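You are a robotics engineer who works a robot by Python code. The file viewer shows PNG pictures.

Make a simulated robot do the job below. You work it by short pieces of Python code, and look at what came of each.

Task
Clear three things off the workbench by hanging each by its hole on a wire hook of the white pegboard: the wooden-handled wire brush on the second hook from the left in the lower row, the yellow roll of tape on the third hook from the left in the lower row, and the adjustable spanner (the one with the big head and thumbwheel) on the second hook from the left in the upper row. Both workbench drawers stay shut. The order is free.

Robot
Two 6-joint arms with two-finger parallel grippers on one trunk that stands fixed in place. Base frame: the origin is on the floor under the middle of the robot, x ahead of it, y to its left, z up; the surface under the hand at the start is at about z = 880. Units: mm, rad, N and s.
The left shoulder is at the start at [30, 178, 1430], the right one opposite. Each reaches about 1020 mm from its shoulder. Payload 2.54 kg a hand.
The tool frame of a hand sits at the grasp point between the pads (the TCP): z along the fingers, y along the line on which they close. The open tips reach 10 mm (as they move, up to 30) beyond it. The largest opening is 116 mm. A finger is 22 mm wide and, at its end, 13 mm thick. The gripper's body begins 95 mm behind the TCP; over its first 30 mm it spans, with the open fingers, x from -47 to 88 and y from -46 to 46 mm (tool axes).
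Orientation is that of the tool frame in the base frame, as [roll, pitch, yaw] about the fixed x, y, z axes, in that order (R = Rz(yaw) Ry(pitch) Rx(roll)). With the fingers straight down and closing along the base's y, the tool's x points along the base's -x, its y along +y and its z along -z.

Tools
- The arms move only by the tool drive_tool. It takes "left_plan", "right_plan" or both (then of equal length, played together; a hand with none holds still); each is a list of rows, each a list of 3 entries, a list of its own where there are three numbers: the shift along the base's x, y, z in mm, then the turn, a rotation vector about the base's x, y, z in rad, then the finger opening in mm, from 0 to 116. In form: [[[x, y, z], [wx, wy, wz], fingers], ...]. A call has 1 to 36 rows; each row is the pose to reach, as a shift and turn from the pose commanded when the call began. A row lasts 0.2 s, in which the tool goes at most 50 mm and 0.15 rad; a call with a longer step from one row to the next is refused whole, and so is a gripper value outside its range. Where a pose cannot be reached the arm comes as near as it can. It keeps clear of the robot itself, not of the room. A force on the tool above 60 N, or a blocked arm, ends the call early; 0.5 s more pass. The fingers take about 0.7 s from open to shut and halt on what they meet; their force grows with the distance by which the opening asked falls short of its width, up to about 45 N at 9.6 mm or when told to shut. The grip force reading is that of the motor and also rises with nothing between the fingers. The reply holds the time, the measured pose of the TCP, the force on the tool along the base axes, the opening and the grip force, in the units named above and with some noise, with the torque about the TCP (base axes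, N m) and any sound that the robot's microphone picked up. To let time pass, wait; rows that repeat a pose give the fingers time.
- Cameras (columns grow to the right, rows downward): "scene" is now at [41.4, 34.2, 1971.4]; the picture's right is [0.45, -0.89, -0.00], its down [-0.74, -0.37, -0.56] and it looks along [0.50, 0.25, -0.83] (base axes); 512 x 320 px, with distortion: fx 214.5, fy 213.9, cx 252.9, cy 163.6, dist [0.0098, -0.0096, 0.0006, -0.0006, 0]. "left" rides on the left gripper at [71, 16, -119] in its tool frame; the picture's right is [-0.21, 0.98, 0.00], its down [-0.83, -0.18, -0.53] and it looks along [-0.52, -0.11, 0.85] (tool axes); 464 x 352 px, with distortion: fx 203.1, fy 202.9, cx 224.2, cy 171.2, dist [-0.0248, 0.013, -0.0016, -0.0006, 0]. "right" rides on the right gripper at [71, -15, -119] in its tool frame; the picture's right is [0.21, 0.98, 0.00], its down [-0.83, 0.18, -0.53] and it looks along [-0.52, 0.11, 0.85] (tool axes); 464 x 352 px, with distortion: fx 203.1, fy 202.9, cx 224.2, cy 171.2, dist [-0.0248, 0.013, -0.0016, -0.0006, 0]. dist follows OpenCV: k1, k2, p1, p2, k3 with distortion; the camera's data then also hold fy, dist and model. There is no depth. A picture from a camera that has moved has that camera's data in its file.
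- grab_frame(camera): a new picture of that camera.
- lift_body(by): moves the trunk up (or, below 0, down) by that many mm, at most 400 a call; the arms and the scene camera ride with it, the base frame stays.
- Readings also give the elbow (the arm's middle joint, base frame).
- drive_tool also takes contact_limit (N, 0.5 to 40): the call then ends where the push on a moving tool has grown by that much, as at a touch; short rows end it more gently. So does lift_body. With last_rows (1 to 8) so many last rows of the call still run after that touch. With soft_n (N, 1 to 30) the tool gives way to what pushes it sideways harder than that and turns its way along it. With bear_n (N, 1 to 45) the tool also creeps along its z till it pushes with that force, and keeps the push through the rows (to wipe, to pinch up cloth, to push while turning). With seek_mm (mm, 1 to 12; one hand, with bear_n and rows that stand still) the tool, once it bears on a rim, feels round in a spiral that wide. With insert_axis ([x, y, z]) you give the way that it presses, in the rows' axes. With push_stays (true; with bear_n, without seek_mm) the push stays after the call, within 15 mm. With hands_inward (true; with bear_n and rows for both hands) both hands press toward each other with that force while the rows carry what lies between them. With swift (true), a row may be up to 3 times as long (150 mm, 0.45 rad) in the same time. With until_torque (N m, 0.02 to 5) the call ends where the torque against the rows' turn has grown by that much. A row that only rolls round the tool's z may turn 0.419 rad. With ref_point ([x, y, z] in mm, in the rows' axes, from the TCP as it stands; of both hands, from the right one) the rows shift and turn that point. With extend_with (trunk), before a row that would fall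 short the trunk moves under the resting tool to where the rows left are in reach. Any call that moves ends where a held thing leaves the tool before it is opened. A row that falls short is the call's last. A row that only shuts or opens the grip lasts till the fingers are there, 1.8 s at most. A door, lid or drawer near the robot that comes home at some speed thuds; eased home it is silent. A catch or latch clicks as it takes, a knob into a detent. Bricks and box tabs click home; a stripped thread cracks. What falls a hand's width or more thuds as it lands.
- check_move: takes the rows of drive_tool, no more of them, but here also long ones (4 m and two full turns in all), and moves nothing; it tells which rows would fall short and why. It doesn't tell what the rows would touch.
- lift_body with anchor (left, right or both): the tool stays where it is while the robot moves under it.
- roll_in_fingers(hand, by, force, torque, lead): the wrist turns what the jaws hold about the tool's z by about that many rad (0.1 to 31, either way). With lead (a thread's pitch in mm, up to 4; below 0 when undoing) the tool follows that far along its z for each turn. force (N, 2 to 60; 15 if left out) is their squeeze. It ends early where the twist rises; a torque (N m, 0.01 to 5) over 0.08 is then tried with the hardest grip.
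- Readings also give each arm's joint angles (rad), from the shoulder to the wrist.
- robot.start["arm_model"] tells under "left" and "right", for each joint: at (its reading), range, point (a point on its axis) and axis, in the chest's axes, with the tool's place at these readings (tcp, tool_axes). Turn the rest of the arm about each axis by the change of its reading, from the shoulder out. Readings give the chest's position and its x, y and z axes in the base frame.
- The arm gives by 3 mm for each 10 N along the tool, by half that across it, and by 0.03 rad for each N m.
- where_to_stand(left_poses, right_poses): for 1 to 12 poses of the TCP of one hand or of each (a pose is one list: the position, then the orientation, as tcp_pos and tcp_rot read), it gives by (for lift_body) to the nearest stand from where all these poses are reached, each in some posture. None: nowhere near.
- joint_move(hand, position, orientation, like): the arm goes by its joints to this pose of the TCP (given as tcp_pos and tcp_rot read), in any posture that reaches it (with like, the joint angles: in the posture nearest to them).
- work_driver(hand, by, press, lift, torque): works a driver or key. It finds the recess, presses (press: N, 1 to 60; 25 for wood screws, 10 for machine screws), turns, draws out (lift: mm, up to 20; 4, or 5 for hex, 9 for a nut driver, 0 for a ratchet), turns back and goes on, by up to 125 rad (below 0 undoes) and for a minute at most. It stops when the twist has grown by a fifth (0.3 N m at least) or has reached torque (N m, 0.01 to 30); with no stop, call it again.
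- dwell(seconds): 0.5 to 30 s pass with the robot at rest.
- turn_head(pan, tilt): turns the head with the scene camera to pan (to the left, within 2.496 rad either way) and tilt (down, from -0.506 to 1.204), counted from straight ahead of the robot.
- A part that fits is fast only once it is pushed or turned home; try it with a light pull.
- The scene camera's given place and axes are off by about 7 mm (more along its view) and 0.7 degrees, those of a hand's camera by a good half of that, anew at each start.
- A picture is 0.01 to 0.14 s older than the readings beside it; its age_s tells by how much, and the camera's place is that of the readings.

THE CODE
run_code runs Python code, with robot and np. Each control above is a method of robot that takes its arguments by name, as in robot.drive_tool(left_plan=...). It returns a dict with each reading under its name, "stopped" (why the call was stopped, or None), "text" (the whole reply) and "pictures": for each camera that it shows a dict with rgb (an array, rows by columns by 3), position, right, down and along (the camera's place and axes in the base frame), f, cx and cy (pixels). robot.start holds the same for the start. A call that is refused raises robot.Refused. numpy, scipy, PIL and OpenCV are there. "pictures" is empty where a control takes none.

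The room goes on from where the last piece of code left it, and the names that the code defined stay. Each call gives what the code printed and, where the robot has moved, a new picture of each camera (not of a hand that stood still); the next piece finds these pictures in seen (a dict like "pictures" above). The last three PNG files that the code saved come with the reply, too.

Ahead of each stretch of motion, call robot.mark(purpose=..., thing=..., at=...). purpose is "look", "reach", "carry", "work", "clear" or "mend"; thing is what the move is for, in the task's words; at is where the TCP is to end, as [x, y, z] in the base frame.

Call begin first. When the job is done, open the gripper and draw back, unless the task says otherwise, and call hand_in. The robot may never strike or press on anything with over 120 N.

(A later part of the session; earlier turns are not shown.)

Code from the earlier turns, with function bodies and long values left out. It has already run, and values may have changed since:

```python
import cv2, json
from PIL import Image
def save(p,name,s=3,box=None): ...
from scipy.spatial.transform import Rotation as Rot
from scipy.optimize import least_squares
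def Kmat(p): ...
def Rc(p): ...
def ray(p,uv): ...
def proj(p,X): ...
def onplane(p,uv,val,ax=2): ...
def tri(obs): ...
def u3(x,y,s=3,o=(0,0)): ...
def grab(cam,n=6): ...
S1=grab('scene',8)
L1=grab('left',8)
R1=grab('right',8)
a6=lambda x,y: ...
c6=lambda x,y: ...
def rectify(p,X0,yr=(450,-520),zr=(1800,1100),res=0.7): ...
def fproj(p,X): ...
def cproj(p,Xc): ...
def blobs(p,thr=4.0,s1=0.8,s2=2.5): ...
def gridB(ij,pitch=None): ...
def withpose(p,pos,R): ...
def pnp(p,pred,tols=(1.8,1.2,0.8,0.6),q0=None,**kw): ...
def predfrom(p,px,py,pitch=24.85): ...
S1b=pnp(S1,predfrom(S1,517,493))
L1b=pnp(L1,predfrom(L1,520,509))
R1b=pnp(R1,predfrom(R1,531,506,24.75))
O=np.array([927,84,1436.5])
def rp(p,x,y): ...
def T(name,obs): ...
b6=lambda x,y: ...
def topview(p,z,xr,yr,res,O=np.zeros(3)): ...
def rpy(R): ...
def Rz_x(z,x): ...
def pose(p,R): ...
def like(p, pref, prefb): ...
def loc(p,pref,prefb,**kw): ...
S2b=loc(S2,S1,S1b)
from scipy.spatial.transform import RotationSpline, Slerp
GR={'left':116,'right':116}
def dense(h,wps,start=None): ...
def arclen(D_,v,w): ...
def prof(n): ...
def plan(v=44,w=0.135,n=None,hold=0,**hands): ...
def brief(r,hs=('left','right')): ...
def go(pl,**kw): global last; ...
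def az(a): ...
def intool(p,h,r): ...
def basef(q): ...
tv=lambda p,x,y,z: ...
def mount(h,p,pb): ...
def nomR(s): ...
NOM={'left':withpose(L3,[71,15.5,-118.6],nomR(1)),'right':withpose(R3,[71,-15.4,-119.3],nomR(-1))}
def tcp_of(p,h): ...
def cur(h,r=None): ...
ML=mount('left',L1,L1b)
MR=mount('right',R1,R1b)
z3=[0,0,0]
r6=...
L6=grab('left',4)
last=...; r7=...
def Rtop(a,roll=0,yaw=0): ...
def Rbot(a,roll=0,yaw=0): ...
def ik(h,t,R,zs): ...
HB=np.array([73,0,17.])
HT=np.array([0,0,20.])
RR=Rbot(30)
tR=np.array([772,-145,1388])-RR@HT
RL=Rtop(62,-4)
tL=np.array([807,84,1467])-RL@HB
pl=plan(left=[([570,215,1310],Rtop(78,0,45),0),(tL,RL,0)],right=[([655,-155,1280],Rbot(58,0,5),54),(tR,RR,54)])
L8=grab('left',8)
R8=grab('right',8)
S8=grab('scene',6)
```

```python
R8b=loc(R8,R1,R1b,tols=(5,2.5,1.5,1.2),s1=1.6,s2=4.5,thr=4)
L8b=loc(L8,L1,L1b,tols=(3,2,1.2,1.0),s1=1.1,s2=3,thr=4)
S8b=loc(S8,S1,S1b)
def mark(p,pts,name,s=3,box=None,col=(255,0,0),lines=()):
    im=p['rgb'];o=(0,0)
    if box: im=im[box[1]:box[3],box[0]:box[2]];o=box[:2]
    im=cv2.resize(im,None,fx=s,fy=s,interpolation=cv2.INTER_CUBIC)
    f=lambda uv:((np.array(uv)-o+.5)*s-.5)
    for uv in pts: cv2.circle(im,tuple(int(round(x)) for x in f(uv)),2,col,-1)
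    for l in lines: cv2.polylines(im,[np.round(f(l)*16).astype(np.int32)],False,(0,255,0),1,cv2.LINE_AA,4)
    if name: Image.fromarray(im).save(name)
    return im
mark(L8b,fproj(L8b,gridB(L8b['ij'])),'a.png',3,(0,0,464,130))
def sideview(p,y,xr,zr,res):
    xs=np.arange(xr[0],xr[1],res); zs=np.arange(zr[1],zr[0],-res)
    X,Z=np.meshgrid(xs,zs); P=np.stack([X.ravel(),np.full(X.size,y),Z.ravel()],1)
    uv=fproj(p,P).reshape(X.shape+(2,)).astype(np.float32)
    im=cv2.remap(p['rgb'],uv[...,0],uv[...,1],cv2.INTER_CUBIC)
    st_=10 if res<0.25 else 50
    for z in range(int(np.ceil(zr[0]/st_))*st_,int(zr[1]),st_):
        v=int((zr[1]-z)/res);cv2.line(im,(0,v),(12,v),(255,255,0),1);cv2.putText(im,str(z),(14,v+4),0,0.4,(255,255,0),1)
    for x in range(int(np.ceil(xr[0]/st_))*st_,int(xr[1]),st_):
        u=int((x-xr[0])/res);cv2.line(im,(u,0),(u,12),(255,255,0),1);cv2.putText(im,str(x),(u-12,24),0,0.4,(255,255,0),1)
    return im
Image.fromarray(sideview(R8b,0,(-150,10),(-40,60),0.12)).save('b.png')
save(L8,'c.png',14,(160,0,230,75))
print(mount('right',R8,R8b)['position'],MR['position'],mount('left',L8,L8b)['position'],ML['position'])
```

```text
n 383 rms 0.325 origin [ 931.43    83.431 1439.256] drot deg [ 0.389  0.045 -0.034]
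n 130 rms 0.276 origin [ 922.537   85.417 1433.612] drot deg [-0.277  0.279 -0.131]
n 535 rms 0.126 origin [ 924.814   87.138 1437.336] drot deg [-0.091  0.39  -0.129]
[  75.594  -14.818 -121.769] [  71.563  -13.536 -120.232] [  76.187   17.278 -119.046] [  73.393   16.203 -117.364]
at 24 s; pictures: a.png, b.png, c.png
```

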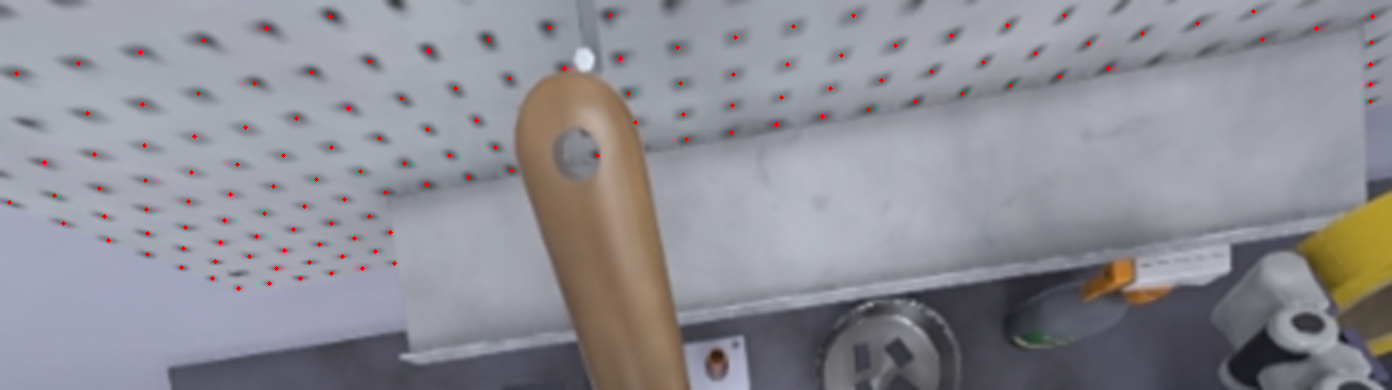

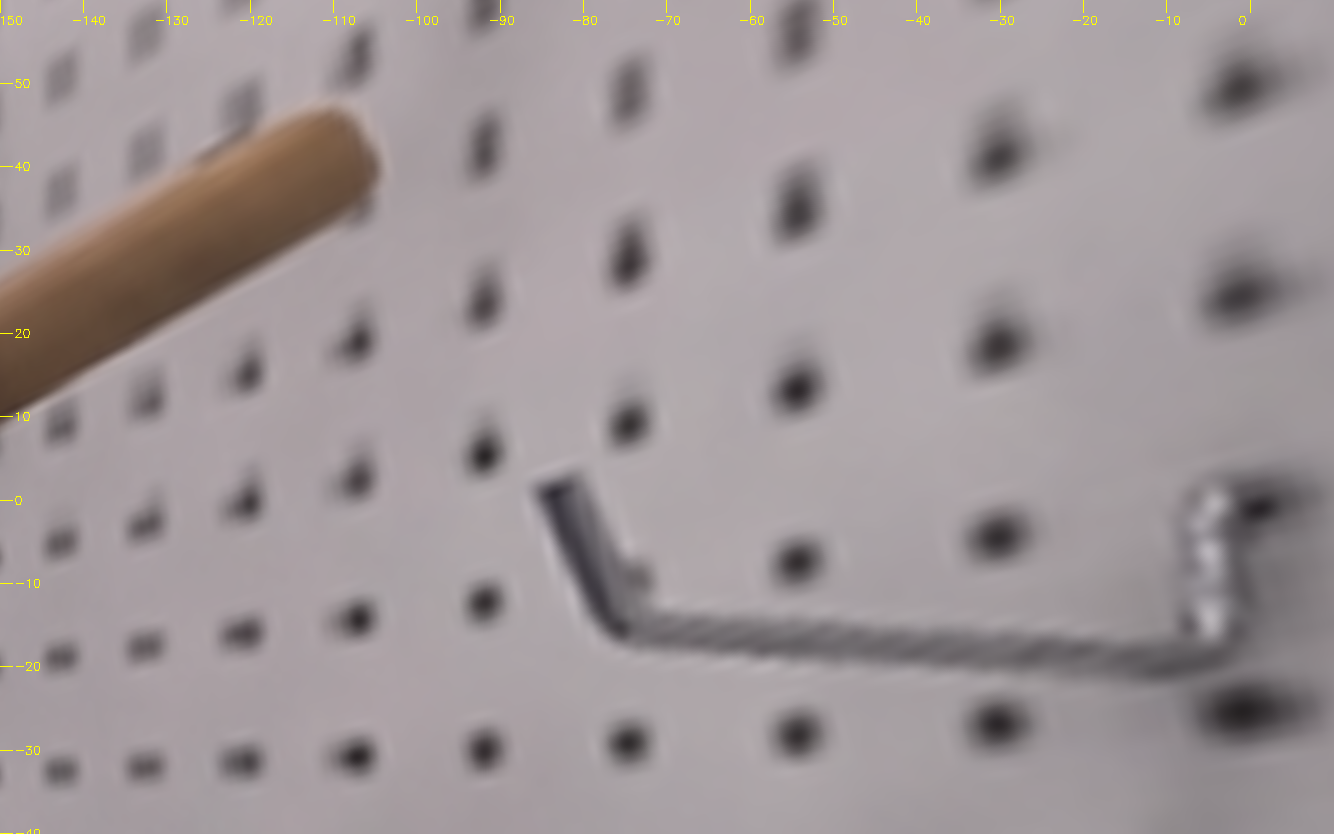

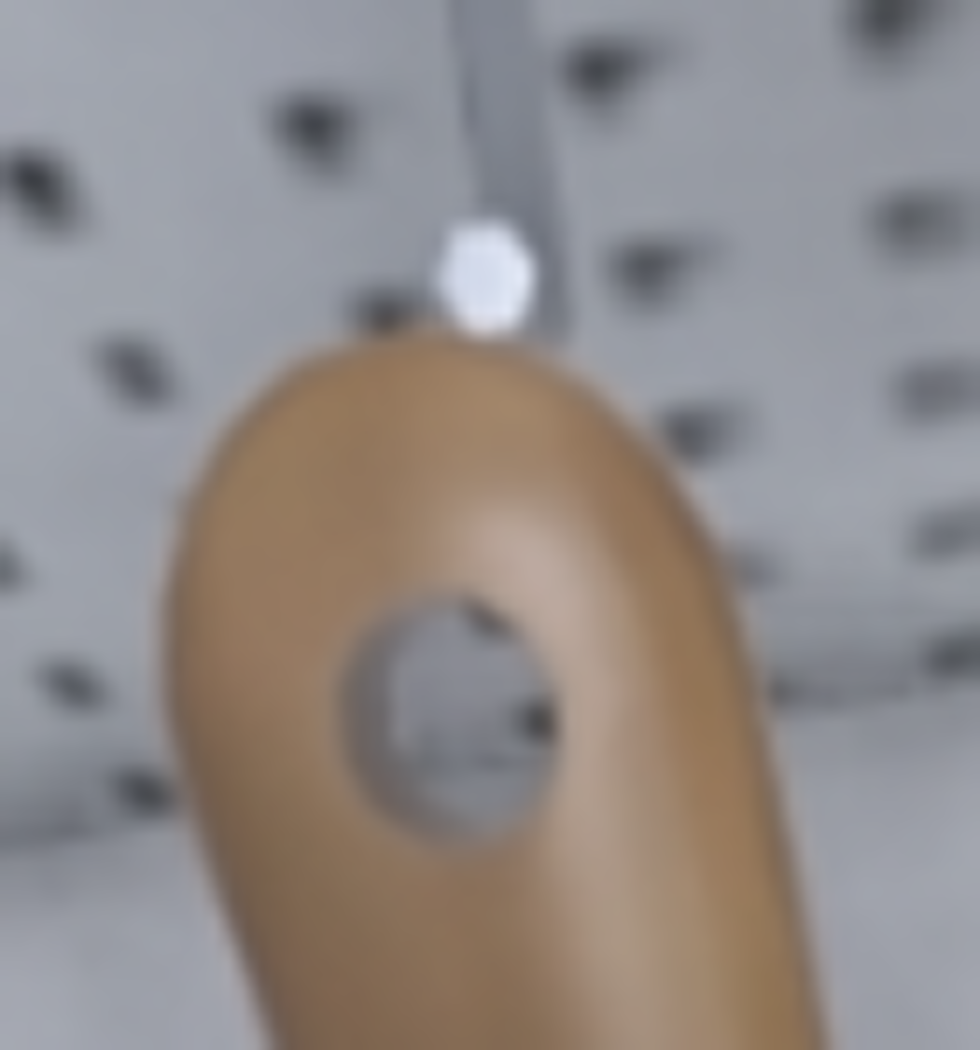

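```python
def circ(c,r,R=np.eye(3),n=48):
    a=np.linspace(0,2*np.pi,n);return np.array(c,float)+r*(np.outer(np.cos(a),R[:,0])+np.outer(np.sin(a),R[:,1]))
outer=[u3(551,462),u3(796,465),u3(673,573),u3(675,353),u3(590,545),u3(760,543)]
inner=[u3(604,470),u3(741,470),u3(673,411),u3(672,531)];inb=[u3(673,495),u3(630,481),u3(715,483)]
def f(x):
    N=NOM['right']
    return [np.linalg.norm(onplane(N,u,x[2])[:2]-x[:2])-31.1 for u in outer]+[np.linalg.norm(onplane(N,u,x[2])[:2]-x[:2])-x[3] for u in inner]+[np.linalg.norm(onplane(N,u,x[2]+x[4])[:2]-x[:2])-x[3] for u in inb]
s=least_squares(f,[0,0,13,17,19]);print(s.x,s.fun)
HT=np.array([s.x[0],s.x[1],s.x[2]+s.x[4]/2])
print('L3 tip',onplane(R8b,u3(630,601),-83,0))
print('L2 tip',tri([(L8b,u3(487,278,14,(160,0))),(R8b,fproj(R8b,[[-83,0,2.2]])[0])]))
tb,Rb_=tcp_of(R8b,'right');print('tape centre',tb+Rb_@HT)
def dense_pt(h,H,start,wps):
    # path of a point H fixed in the tool
    t0,R0=start
    p0,_,Pd,Rd,Gd=dense(h,wps,(t0+R0@H,R0))
    return t0,R0,Pd-Rd.apply(H),Rd,Gd
def rows_of(D_,v,w,n=None):
    p0,R0,Pd,Rd,Gd=D_;s=arclen(D_,v,w);n=n or int(np.ceil(s[-1]+2))
    ss=np.minimum(prof(n)*s[-1],s[-1]);rs=Slerp(s,Rd)(ss)
    return [[[float(np.interp(x,s,Pd[:,k])-p0[k]) for k in range(3)],(rs[i]*Rot.from_matrix(R0).inv()).as_rotvec().tolist(),float(np.interp(x,s,Gd))] for i,x in enumerate(ss)]
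Y3=-228.6
rows=rows_of(dense_pt('right',HT,(tb,Rb_),[([-115,Y3,4],Rbot(30),54),([-96,Y3,5],Rbot(30),54)]),20,.1)
print(len(rows),robot.check_move(right_plan=rows)['text'])
```

```text
[-0.92   0.27  15.988 17.225 18.684] [-0.411 -0.283  0.043  0.134  0.144  0.344  0.225 -0.163  0.046 -0.229 -0.418  0.193  0.346]
L3 tip [ -83.    -228.352    2.066]
L2 tip (array([-83.308,  -0.147,   2.113]), [array([ 0.1, -0.2]), array([ 0.1, -0. ])])
tape centre [-153.76  -228.804  -50.569]
7 every row is in reach
at 24 s; pictures: scene
```

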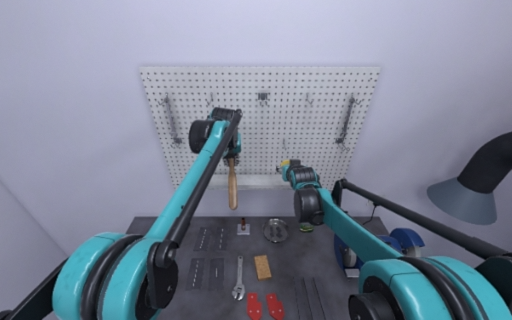

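```python
fin=np.array([-26,Y3,-32.]);Rf=Rbot(7)
robot.mark(purpose='carry',thing='yellow roll of tape',at=(fin+O-Rf@HT).round().tolist())
mid=np.array([-104,Y3,8.])
rows=rows_of(dense_pt('right',HT,(tb,Rb_),[([-122,Y3,2],Rbot(30),54),(mid,Rbot(30),54)]),22,.1)
go({'right_plan':rows})
R9=grab('right',3);R9b=loc(R9,R8,R8b,tols=(5,2.5,1.5,1.2),s1=1.6,s2=4.5,thr=4)
tb,Rb_=tcp_of(R9b,'right');c=tb+Rb_@HT;print('tape centre',c)
if np.linalg.norm(c-mid)<6:
    rows=rows_of(dense_pt('right',HT,(tb,Rb_),[([-72,Y3,-10.5],Rbot(28),54),([-44,Y3,-20],Rbot(14),54),(fin,Rf,54)]),6,.06)
    r10=go({'right_plan':rows},contact_limit=4)
    R10=grab('right',4);R10b=loc(R10,R9,R9b,tols=(6,3,2,1.5),s1=2,s2=5.5,thr=4)
    tb,Rb_=tcp_of(R10b,'right');print('tape centre',tb+Rb_@HT)
    save(R9,'a.png',2);save(R10,'b.png')
```

```text
t 25.8 stopped: None
  right [805.6, -143.8, 1455.5] [-3.132, 1.045, -3.138] F [0.8, 0.0, -0.4] T [-0.02, 0.03, 0.02] w 61.0 25.5 q [-0.063, 0.417, 0.0, 1.836, -0.12, 0.525, 0.133]
   right joints allow a turn about the tool's z of: [2.793, -3.142]
   chest position: [4.5, -0.4, 1341.6]
n 319 rms 0.365 origin [ 929.673   83.147 1438.292] drot deg [ 0.369  0.077 -0.032]
tape centre [-103.218 -228.728    7.24 ]
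t 30.4 stopped: stopped in row 17 (right hand): the force on the tool changed by as much as was asked; the commanded pose now lies on the row's line, as far along as the tool got
  right [877.1, -144.3, 1410.7] [-3.075, 1.448, -3.072] F [0.8, 0.8, 0.0] T [0.0, -0.05, -0.02] w 61.0 25.7 q [-0.056, 0.684, 0.0, 2.136, -0.424, 0.133, 0.419]
   right joints allow a turn about the tool's z of: [2.618, -3.491]
   chest position: [4.7, -0.2, 1341.6]
   stopped in row 17 (right hand): the force on the tool changed by as much as was asked; the commanded pose now lies on the row's line, as far along as the tool got
n 201 rms 0.454 origin [ 930.664   84.287 1441.2  ] drot deg [ 0.343 -0.051  0.257]
tape centre [ -28.612 -227.724  -31.109]
at 30 s; pictures: scene, right, a.png, b.png
```

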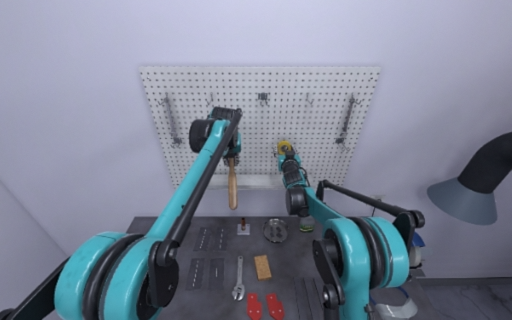

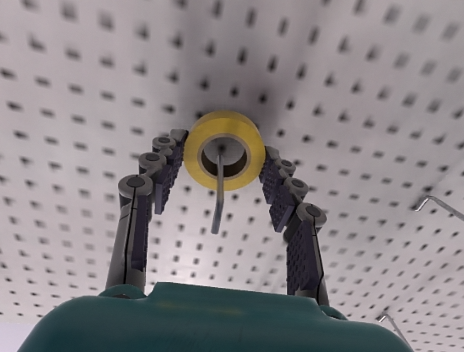

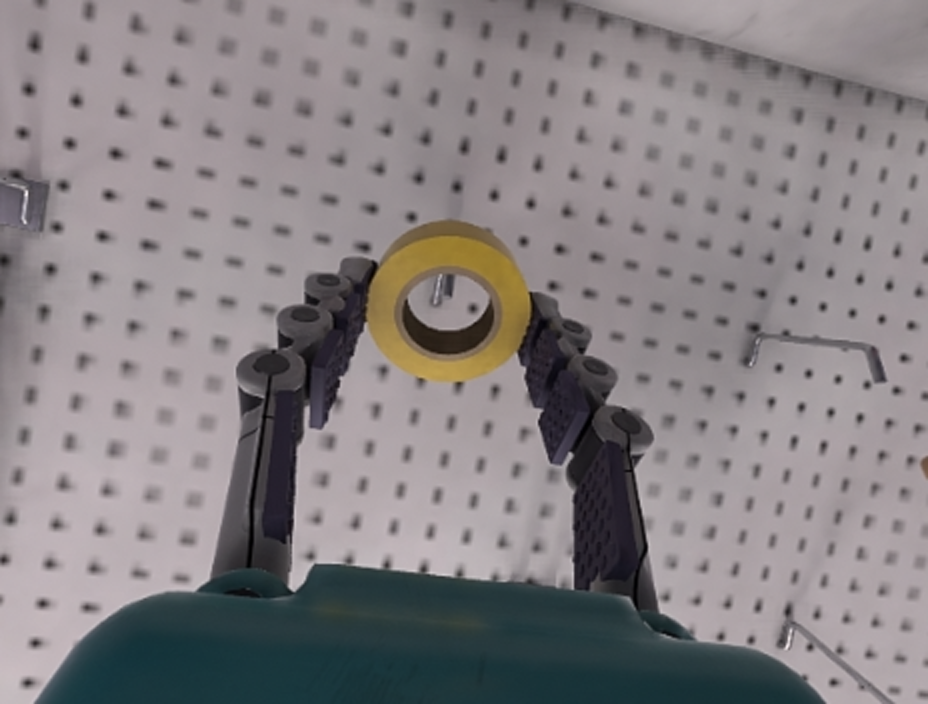

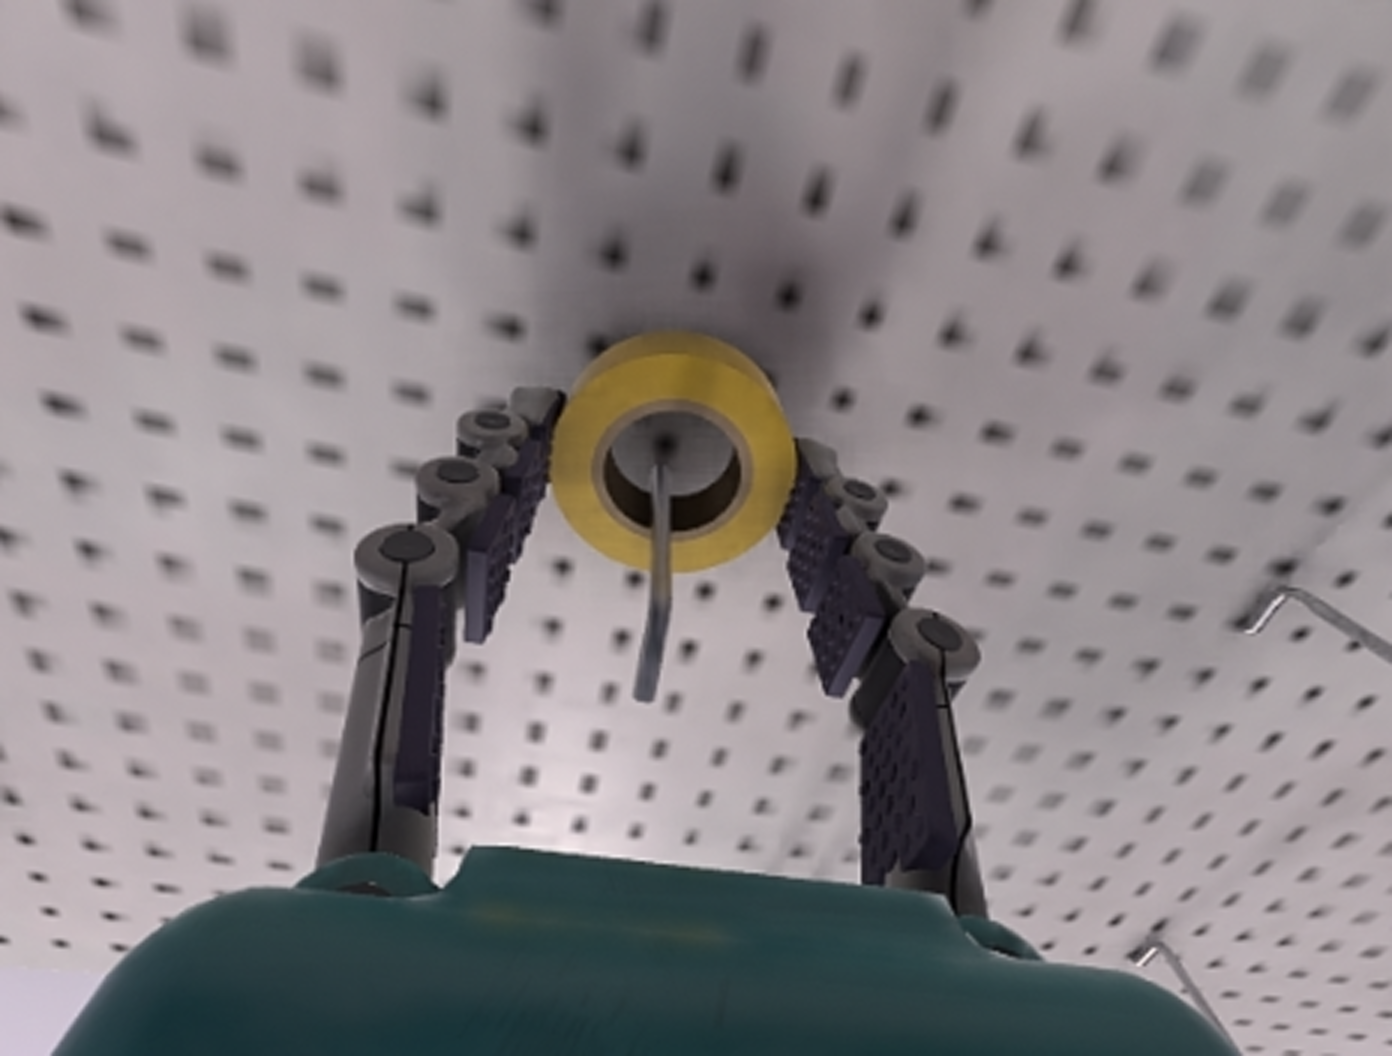

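```python
tO=np.array([-143,-172,24.]);RO=Rbot(20,0,10)
robot.mark(purpose='clear',thing='yellow roll of tape',at=(tO+O).round().tolist())
GR['right']=86
rows=[[[0,-.5,-.5],z3,66],[[0,-.5,-.5],z3,78],[[0,-.5,-.5],z3,86]]+rows_of(dense('right',[([-118,-227,-18],Rbot(12),86),(tO,RO,86)],(tb,Rb_)),22,.08)
r11=go({'right_plan':rows})
R11=grab('right',8);R11b=loc(R11,R9,R9b,tols=(5,2.5,1.5,1.2),s1=1.6,s2=4.5,thr=4)
L11=grab('left',8);L11b=loc(L11,L8,L8b,tols=(3,2,1.2,1.0),s1=1.1,s2=3,thr=4);print(L11b['position']-L8b['position'],np.array(L11['position'])-L8['position'])
save(R11,'a.png');Image.fromarray(sideview(R11b,0,(-170,-10),(-40,60),0.12)).save('b.png');save(L11,'c.png',14,(160,0,230,75))
```

```text
t 34.0 stopped: None
  right [786.4, -88.1, 1462.4] [-3.123, 1.221, -2.954] F [-0.1, -0.1, 0.3] T [0.01, 0.03, -0.02] w 85.5 0.1 q [-0.099, 0.365, 0.0, 1.965, 0.185, 0.354, -0.204]
   right joints allow a turn about the tool's z of: [3.142, -2.793]
   chest position: [4.2, -0.2, 1341.6]
n 357 rms 0.332 origin [ 930.164   83.977 1439.826] drot deg [ 0.389  0.012 -0.106]
n 132 rms 0.296 origin [ 923.477   85.763 1434.151] drot deg [-0.239  0.29  -0.085]
[ 1.86  -0.046 -0.238] [2.8 0.3 0.3]
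at 34 s; pictures: scene, right, a.png, b.png, c.png
```

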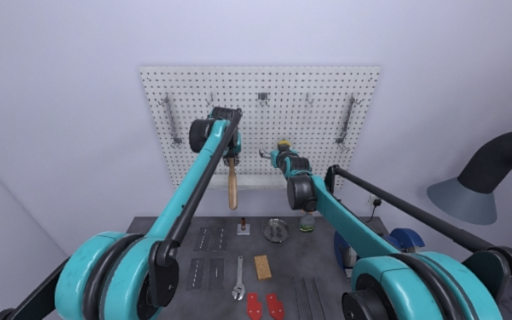

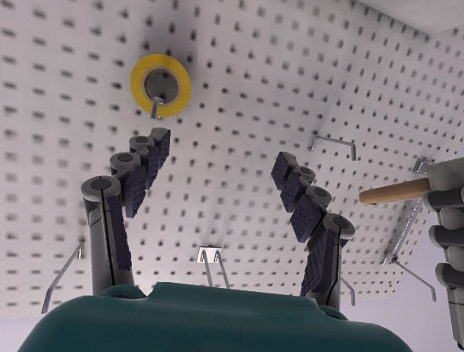

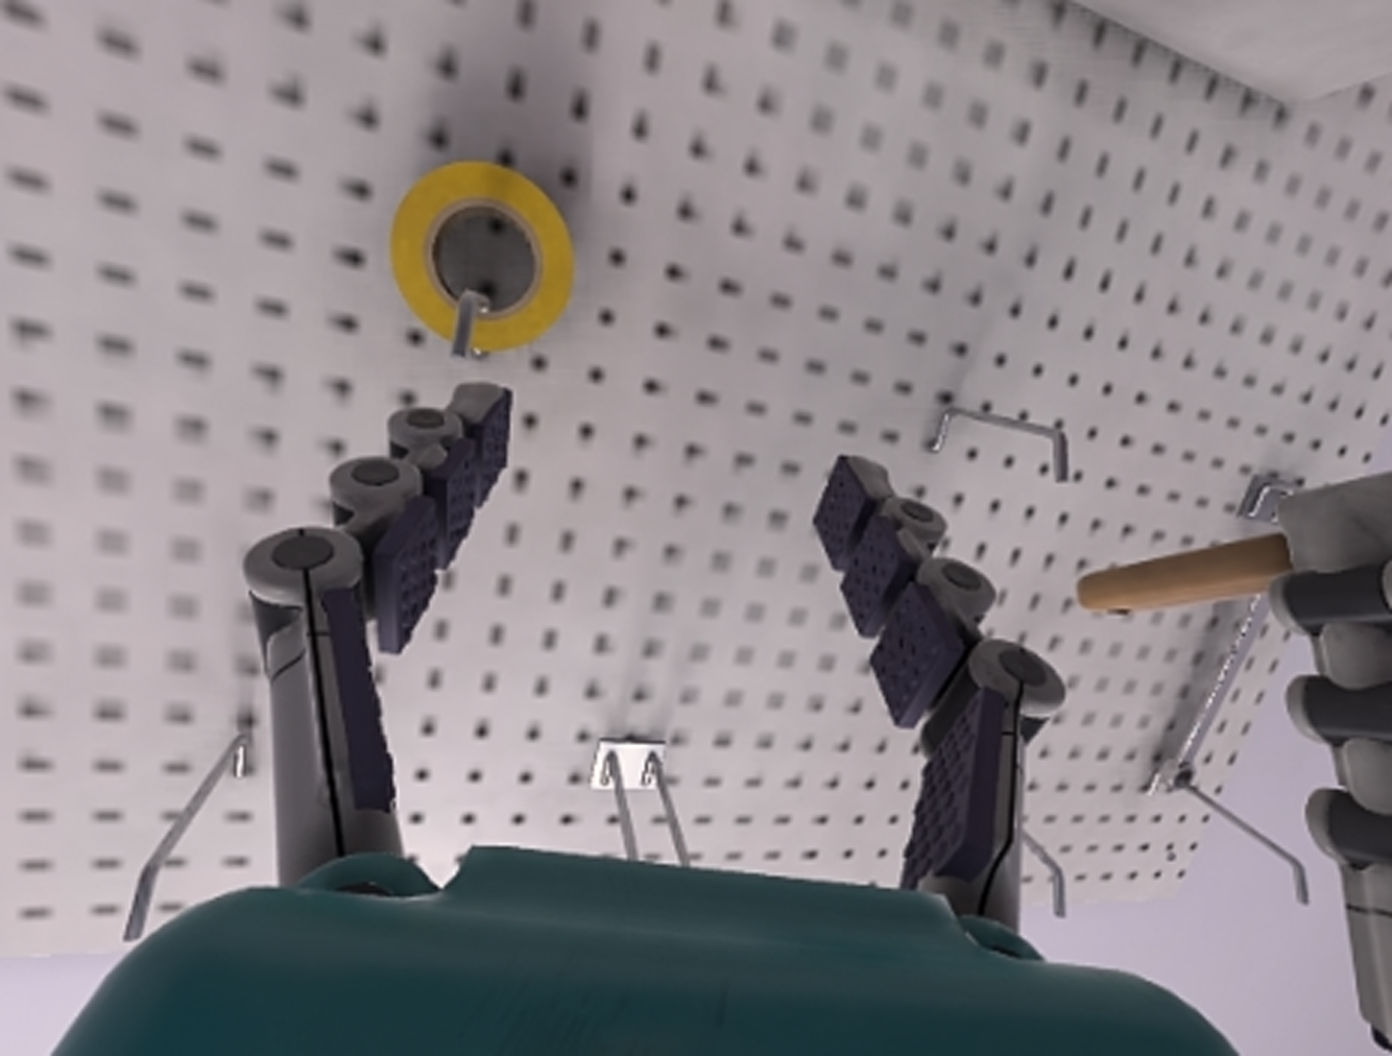

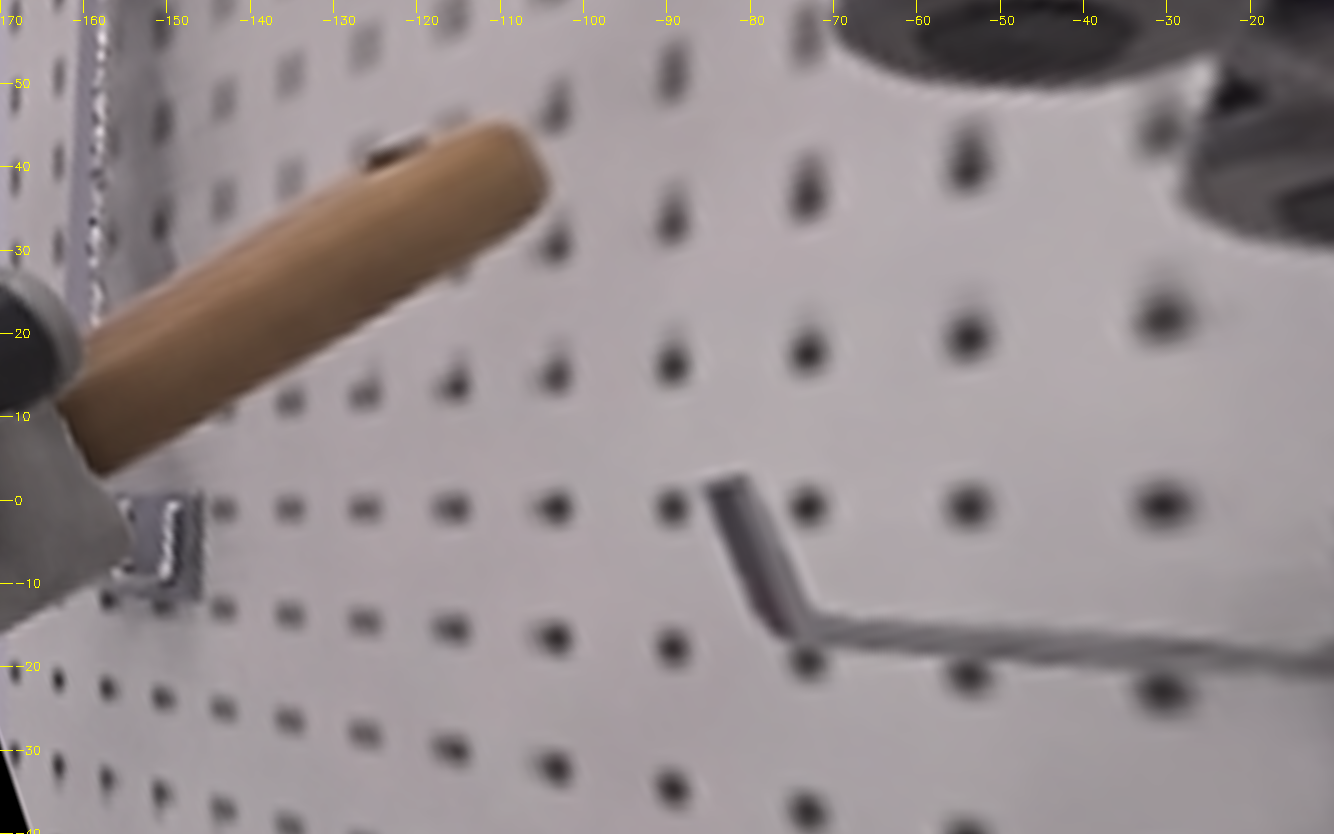

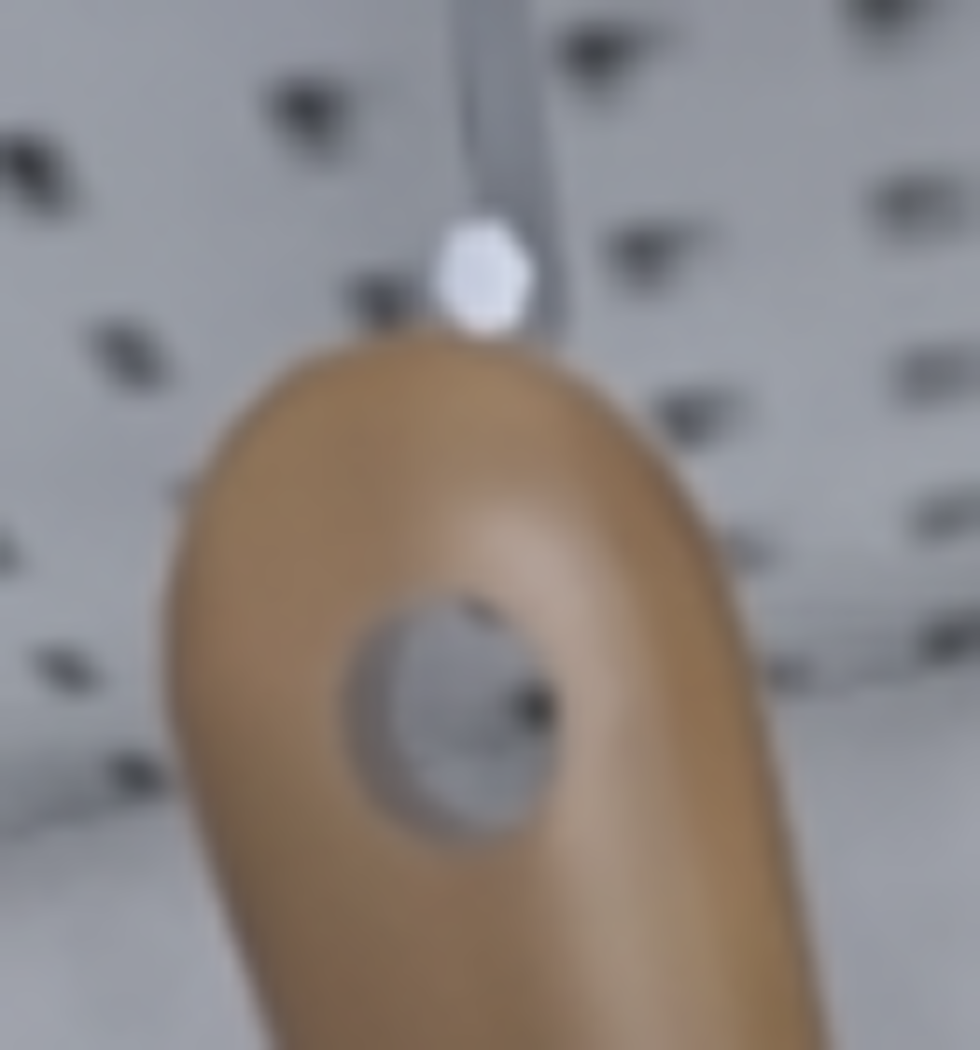

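```python
tb,Rb_=tcp_of(L11b,'left');print(tb,Rb_)
N=NOM['left']
uvh=u3(451,722,14,(160,0))
for z in(8,9,10,11,12,13,14): 
    h=onplane(N,uvh,z);print(z,h,tb+Rb_@h)
def toolview(p,h,z,xr,yr,res):
    q=withpose(p,NOM[h]['position'],Rc(NOM[h]))
    xs=np.arange(xr[1],xr[0],-res); ys=np.arange(yr[0],yr[1],res)
    Y,X=np.meshgrid(ys,xs); P=np.stack([X.ravel(),Y.ravel(),np.full(Y.size,z)],1)
    uv=fproj(q,P).reshape(Y.shape+(2,)).astype(np.float32)
    im=cv2.remap(p['rgb'],uv[...,0],uv[...,1],cv2.INTER_CUBIC)
    for x in range(int(xr[0])+1,int(xr[1])):
        v=int((xr[1]-x)/res);cv2.line(im,(0,v),(8,v),(255,255,0),1)
        if x%2==0:cv2.putText(im,str(x),(14,v+4),0,0.4,(255,255,0),1)
    for y in range(int(yr[0])+1,int(yr[1])):
        u=int((y-yr[0])/res);cv2.line(im,(u,0),(u,8),(255,255,0),1)
        if y%2==0:cv2.putText(im,str(y),(u-6,24),0,0.4,(255,255,0),1)
    return im
Image.fromarray(np.hstack([toolview(p,'left',11,(58,88),(-15,15),0.05) for p in(L6,L11)])).save('a.png')
print('U2 tip',onplane(R11b,u3(1062,915),76.2,1),'U2 bend',onplane(R11b,u3(1056,868),76.2,1))
print('shelf',tri([(L8b,u3(401,356)),(S2b,u3(588,468))]),[onplane(L8b,u3(*u),-195) for u in((420,358),(900,283),(1200,238))])
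mark(R8b,[],'b.png',4,(140,0,464,120),lines=[fproj(R8b,[[x,y,z] for y in np.linspace(-300,100,30)]) for x,z in((-100,-195),(-100,-212),(0,-210))]);
```

```text
[-190.975   -8.579   14.756] [[ 0.885  0.062  0.461]
 [ 0.07  -0.998 -0.   ]
 [ 0.459  0.032 -0.888]]
8 [71.424 -2.286  8.   ] [-124.19    -1.306   40.399]
9 [71.428 -2.426  9.   ] [-123.736   -1.166   39.509]
10 [71.431 -2.567 10.   ] [-123.281   -1.026   38.618]
11 [71.434 -2.707 11.   ] [-122.826   -0.886   37.728]
12 [71.438 -2.847 12.   ] [-122.371   -0.745   36.837]
13 [71.441 -2.988 13.   ] [-121.916   -0.605   35.946]
14 [71.444 -3.128 14.   ] [-121.461   -0.465   35.056]
U2 tip [-94.166  76.2   204.853] U2 bend [-83.697  76.2   187.51 ]
shelf (array([ -95.684,  155.93 , -201.01 ]), [array([ 0.7, -0. ]), array([-0.2, -0.1])]) [array([ -99.813,  142.969, -195.   ]), array([ -97.958, -131.569, -195.   ]), array([ -97.673, -288.7  , -195.   ])]
at 34 s; pictures: a.png, b.png
```

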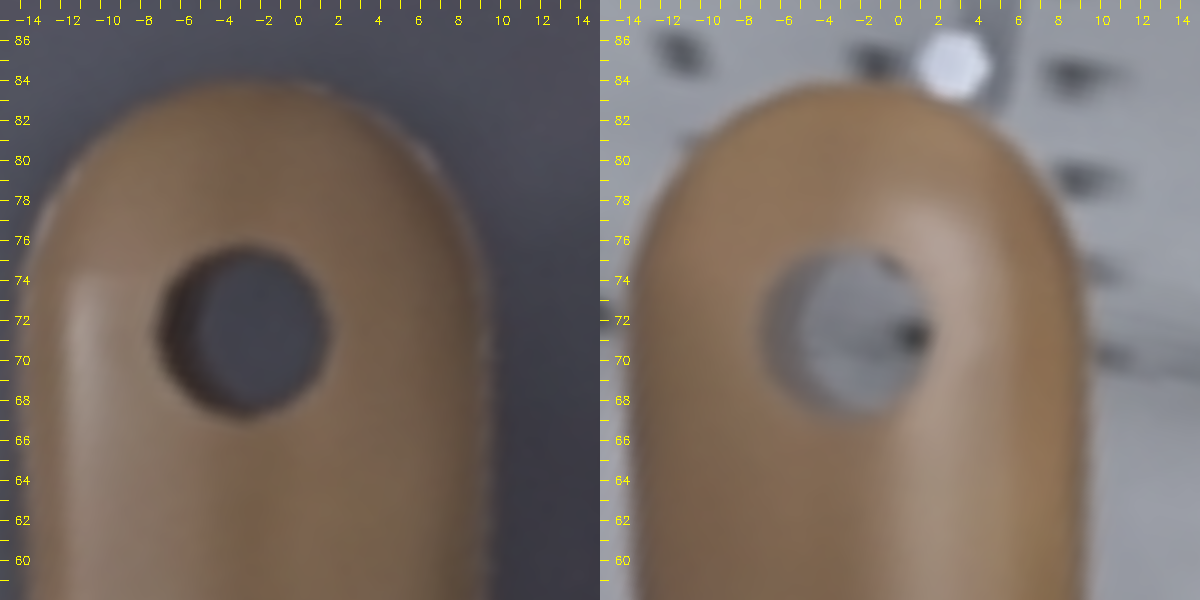

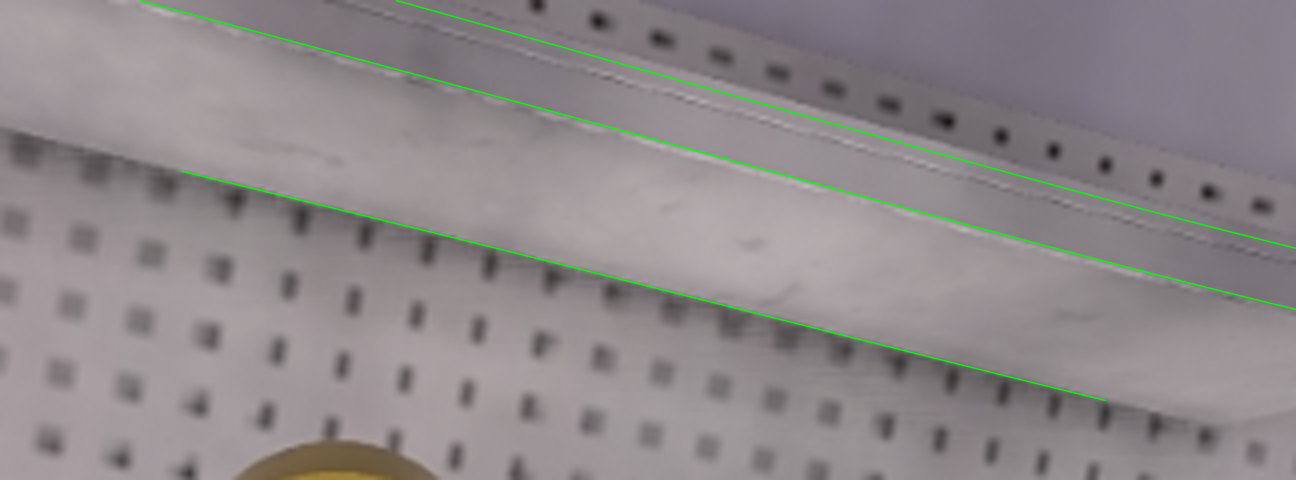

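```python
HB=np.array([71.45,-2.45,15.4]);TH=12.5;DH=8.5
DM=np.array([3.0,0.8,-1.0])   # true tool frame minus camera-derived one
TIP=np.array([-83.1,0,2.1]);BEND=np.array([-74.5,0,-15.2]);ROOT=np.array([-4,0,-20.])
ut=(TIP-BEND)/np.linalg.norm(TIP-BEND);us=(ROOT-BEND)/np.linalg.norm(ROOT-BEND)
Lp,Lpb,Rp,Rpb=L11,L11b,R11,R11b
HIST=[]
def look(Y=0,cx=-75,cz=-5,ztool=11,sc=(1.3,3.5)):
    global Lp,Lpb,Rp,Rpb,hb,Rb_
    L=grab('left',6);R=grab('right',6)
    Lb=loc(L,Lp,Lpb,tols=(4,2.5,1.5,1.1),s1=sc[0],s2=sc[1],thr=4);Rb2=loc(R,Rp,Rpb,tols=(4,2.5,1.5,1.2),s1=1.6,s2=4.5,thr=4)
    Lp,Lpb,Rp,Rpb=L,Lb,R,Rb2
    tb,Rb_=tcp_of(Lb,'left');hb=tb+Rb_@HB;HIST.append((L,Lb,R,Rb2,last))
    print('hole',hb,'pitch',np.degrees(np.arcsin(-Rb_[2,2])).round(1),'axis y',Rb_[1,2].round(3),'tip in hole frame',Rb_.T@(TIP-hb),'bend',Rb_.T@(BEND-hb))
    xr=(cx-50,cx+40);zr=(cz-40,cz+40);res=0.1
    im=sideview(Rb2,Y,xr,zr,res)
    f=lambda P:np.round(np.stack([(P[:,0]-xr[0])/res,(zr[1]-P[:,2])/res],1)).astype(np.int32)
    cv2.polylines(im,[f(np.array([TIP,BEND,ROOT]))],False,(0,255,255),1)
    cv2.polylines(im,[f(np.array([hb+Rb_@[sx*DH/2,0,sz*TH/2] for sx,sz in((1,1),(1,-1),(-1,-1),(-1,1))]))],True,(0,255,0),1)
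    cv2.polylines(im,[f(np.array([hb+Rb_@[sx,0,sz*TH/2] for sx,sz in((-40,1),(13,1),(13,-1),(-40,-1))]))],False,(255,0,0),1)
    im2=toolview(L,'left',ztool,(HB[0]-19.9,HB[0]+20.1),(-15,15),0.05)
    n=min(len(im),len(im2));Image.fromarray(np.hstack([im[:n],im2[:n]])).save('a.png')
def hole_rows(wps,v,w,n=None,start=None):
    h0,R0=start or (hb,Rb_);H=HB+DM
    return rows_of(dense_pt('left',H,(h0-R0@H,R0),[(p,R,0) for p,R in wps]),v,w,n)
def tcp_at(p,R): return (np.array(p)+O-R@(HB+DM)).round().tolist()
look()
tg=TIP+ut*(TH/2+5.5);Rg=Rtop(60,-3.5)
robot.mark(purpose='carry',thing='wire brush',at=tcp_at(tg,Rg))
rows=hole_rows([(tg+[-10,0,12],Rtop(61,-3.7)),(tg,Rg)],10,.05)
go({'left_plan':rows+[rows[-1]]});look()
```

```text
n 130 rms 0.276 origin [ 923.443   85.799 1434.12 ] drot deg [-0.238  0.293 -0.083]
n 358 rms 0.331 origin [ 930.147   83.977 1439.851] drot deg [ 0.39   0.008 -0.104]
hole [-120.742   -1.172   33.866] pitch 62.6 axis y -0.0 tip in hole frame [18.818  0.141 45.533] bend [18.485  0.116 64.85 ]
t 36.5 stopped: None
  left [765.7, 79.5, 1426.4] [3.107, -0.525, 0.071] F [0.9, -0.1, -0.4] T [-0.01, -0.09, 0.04] w 20.0 37.5 q [-0.162, 0.56, 0.0, 1.58, -0.094, 1.047, -2.892]
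   left joints allow a turn about the tool's z of: [0.0, -5.76]
   chest position: [4.3, -0.2, 1341.6]
n 138 rms 0.3 origin [ 922.343   85.344 1432.772] drot deg [-0.208  0.209 -0.147]
n 331 rms 0.348 origin [ 929.911   84.025 1439.771] drot deg [ 0.4    0.005 -0.067]
hole [-89.578   0.107  12.424] pitch 60.1 axis y -0.004 tip in hole frame [ 0.457  0.081 12.18 ] bend [-0.718 -0.076 31.463]
at 37 s; pictures: scene, left, a.png
```

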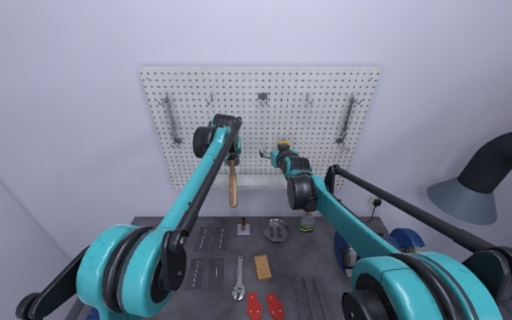

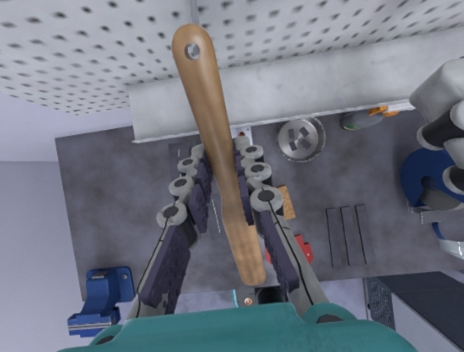

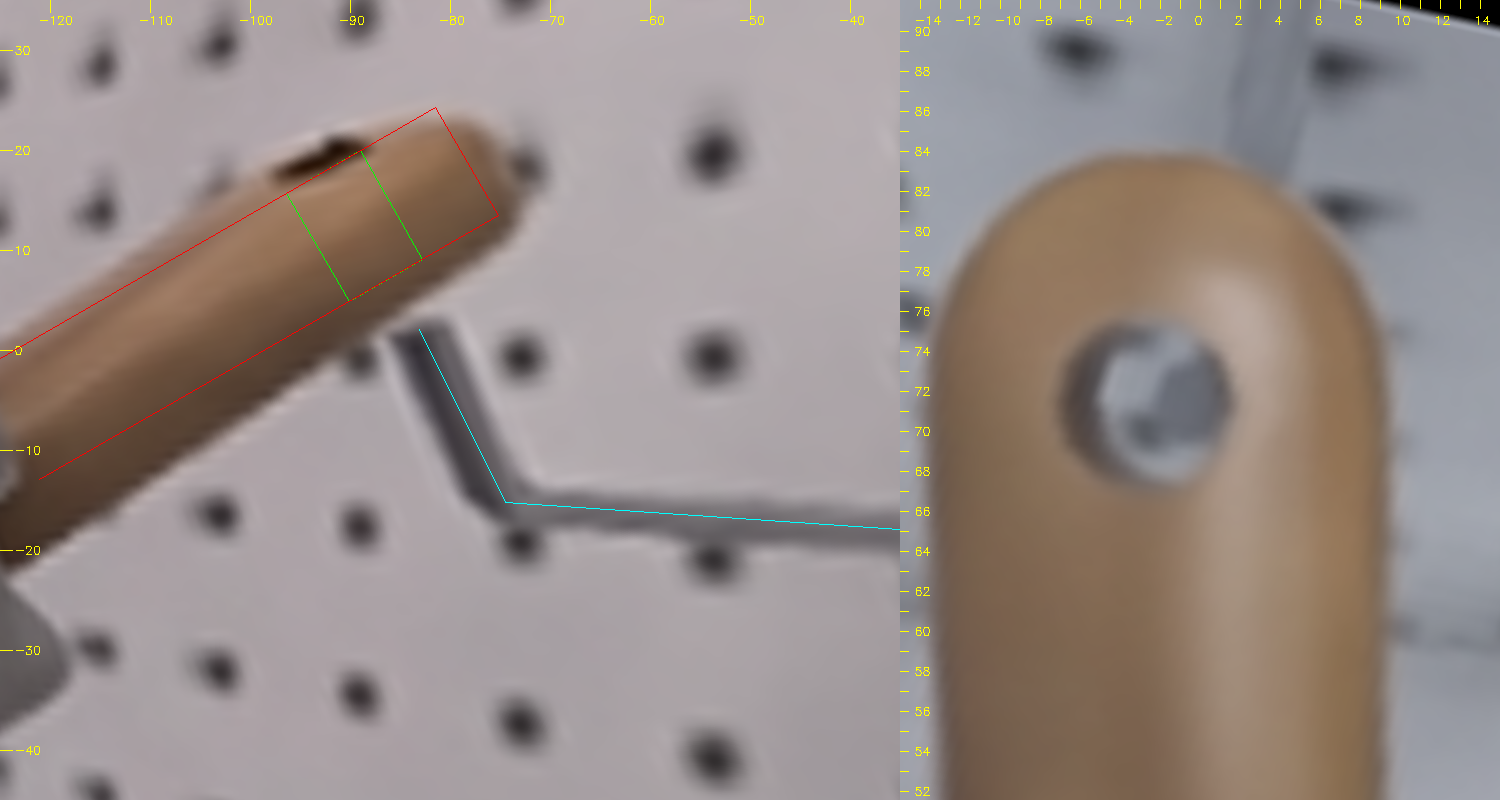

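```python
def bestpath(t,Dh,d,uas,arange=(5,66)):
    wire=np.vstack([BEND+np.outer(np.linspace(0,19.3,200),ut),BEND+np.outer(np.linspace(0,50,400),us)])[:,[0,2]]
    out=[]
    for ua in uas:
        best=None
        for a in np.arange(arange[0],arange[1]+.01,.5):
            ar=np.radians(a);u=np.array([np.cos(ar),-np.sin(ar)]);v=np.array([np.sin(ar),np.cos(ar)])
            W=wire-BEND[[0,2]];U=W@u+ua;V=W@v;e=np.maximum(np.abs(U)-t/2,0);m=e<d/2
            if not m.any(): continue
            hh=np.sqrt(d*d/4-e[m]**2);hi=(V[m]+hh).max();lo=(V[m]-hh).min();cl=Dh-(hi-lo)
            c=BEND[[0,2]]-ua*u+(hi+lo)/2*v
            if best is None or cl>best[0]: best=(cl,a,c)
        out.append((ua,)+best)
    return out
for o in bestpath(13,8.5,4.2,[14,10,8,6,4,2,0,-2,-4,-6,-8,-10]): print(o)
for ua,a in((12,58),(8,54),(6,51),(4,46),(2,40),(0,34),(-2,29),(-4,25),(-6,22),(-8,21),(-10,21)): print(bestpath(13,8.5,4.2,[ua],(a,a)))
def onpath(ua,a,t=13,Dh=8.5,y=0):
    c=bestpath(t,Dh,4.2,[ua],(a,a))[0][3];return np.array([c[0],y,c[1]])
F0=np.array(last['left_mean force']);print('F0',F0)
tg=onpath(8,54,y=-.3);Rg=Rtop(55.5,-3)
robot.mark(purpose='carry',thing='wire brush',at=tcp_at(tg,Rg))
rows=hole_rows([(TIP+ut*4+[0,-.3,0],Rtop(60,-3.5)),(onpath(14,58,y=-.3),Rtop(59.5,-3.5)),(tg,Rg)],3,.03)
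go({'left_plan':rows+[rows[-1]]*2},contact_limit=6);print(last.get('left_mean force'));look()
```

```text
(14, np.float64(4.28615890943816), np.float64(63.5), array([-80.733,  -2.664]))
(10, np.float64(4.284689235777606), np.float64(63.5), array([-78.951,  -6.245]))
(8, np.float64(4.284786239299802), np.float64(63.5), array([-78.061,  -8.036]))
(6, np.float64(2.3934472615531988), np.float64(55.0), array([-77.161,  -9.738]))
(4, np.float64(1.120022132619603), np.float64(47.5), array([-76.03 , -11.177]))
(2, np.float64(0.4415861343619305), np.float64(40.5), array([-74.768, -12.434]))
(0, np.float64(0.21047053959968842), np.float64(33.5), array([-73.371, -13.495]))
(-2, np.float64(0.4473436433874056), np.float64(27.0), array([-71.843, -14.392]))
(-4, np.float64(1.1237669879510666), np.float64(20.0), array([-70.198, -15.076]))
(-6, np.float64(2.3921109098981415), np.float64(12.0), array([-68.433, -15.514]))
(-8, np.float64(4.048935123705819), np.float64(5.0), array([-66.517, -15.743]))
(-10, np.float64(4.049014577908586), np.float64(5.0), array([-64.521, -15.879]))
[(12, np.float64(3.0130203831847853), np.float64(58.0), array([-79.867,  -4.404]))]
[(8, np.float64(2.0496992900884567), np.float64(54.0), array([-78.111,  -7.935]))]
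[(6, np.float64(1.4618285644621078), np.float64(51.0), array([-77.173,  -9.644]))]
[(4, np.float64(0.8734139677948818), np.float64(46.0), array([-76.046, -11.132]))]
[(2, np.float64(0.4010748449807142), np.float64(40.0), array([-74.779, -12.421]))]
[(0, np.float64(0.2043408220847276), np.float64(34.0), array([-73.355, -13.502]))]
[(-2, np.float64(0.09856411302009072), np.float64(29.0), array([-71.732, -14.332]))]
[(-4, np.float64(0.09665586912012358), np.float64(25.0), array([-69.987, -14.986]))]
[(-6, np.float64(0.10447219578727207), np.float64(22.0), array([-68.151, -15.503]))]
[(-8, np.float64(0.10577765069153244), np.float64(21.0), array([-66.149, -15.768]))]
[(-10, np.float64(0.10509661432990924), np.float64(21.0), array([-64.061, -15.911]))]
Traceback (most recent call last):
  File "code27", line 20, in <module>
    F0=np.array(last['left_mean force']);print('F0',F0)
                ~~~~^^^^^^^^^^^^^^^^^^^
KeyError: 'left_mean force'
at 37 s; pictures: none, as the robot has not moved
```

```python
tg=onpath(8,56,y=-.3);Rg=Rtop(57,-3)
robot.mark(purpose='carry',thing='wire brush',at=tcp_at(tg,Rg))
rows=hole_rows([(TIP+ut*4+[0,-.3,0],Rtop(60,-3.5)),(onpath(14,58,y=-.3),Rtop(59.5,-3.5)),(tg,Rg)],3,.03)
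go({'left_plan':rows+[rows[-1]]*2},contact_limit=6);print(last.get('left_mean force'),'target',tg);look()
```

```text
t 39.5 stopped: None
  left [779.0, 79.9, 1401.8] [3.114, -0.58, 0.066] F [0.6, 0.3, -1.2] T [-0.01, -0.07, -0.05] w 20.0 38.4 q [-0.164, 0.572, 0.0, 1.667, -0.117, 0.997, -2.885]
   left joints allow a turn about the tool's z of: [0.0, -5.76]
   chest position: [4.3, -0.2, 1341.6]
[0.17, -0.26, -1.23] target [-78.092  -0.3    -7.973]
n 132 rms 0.313 origin [ 923.351   86.655 1434.265] drot deg [-0.329  0.245 -0.268]
n 301 rms 0.357 origin [ 929.894   83.949 1439.695] drot deg [ 0.402  0.01  -0.082]
hole [-78.149   0.133  -7.387] pitch 57.0 axis y 0.003 tip in hole frame [  1.008   0.154 -10.654] bend [-1.202  0.095  8.539]
at 40 s; pictures: scene, left, a.png
```

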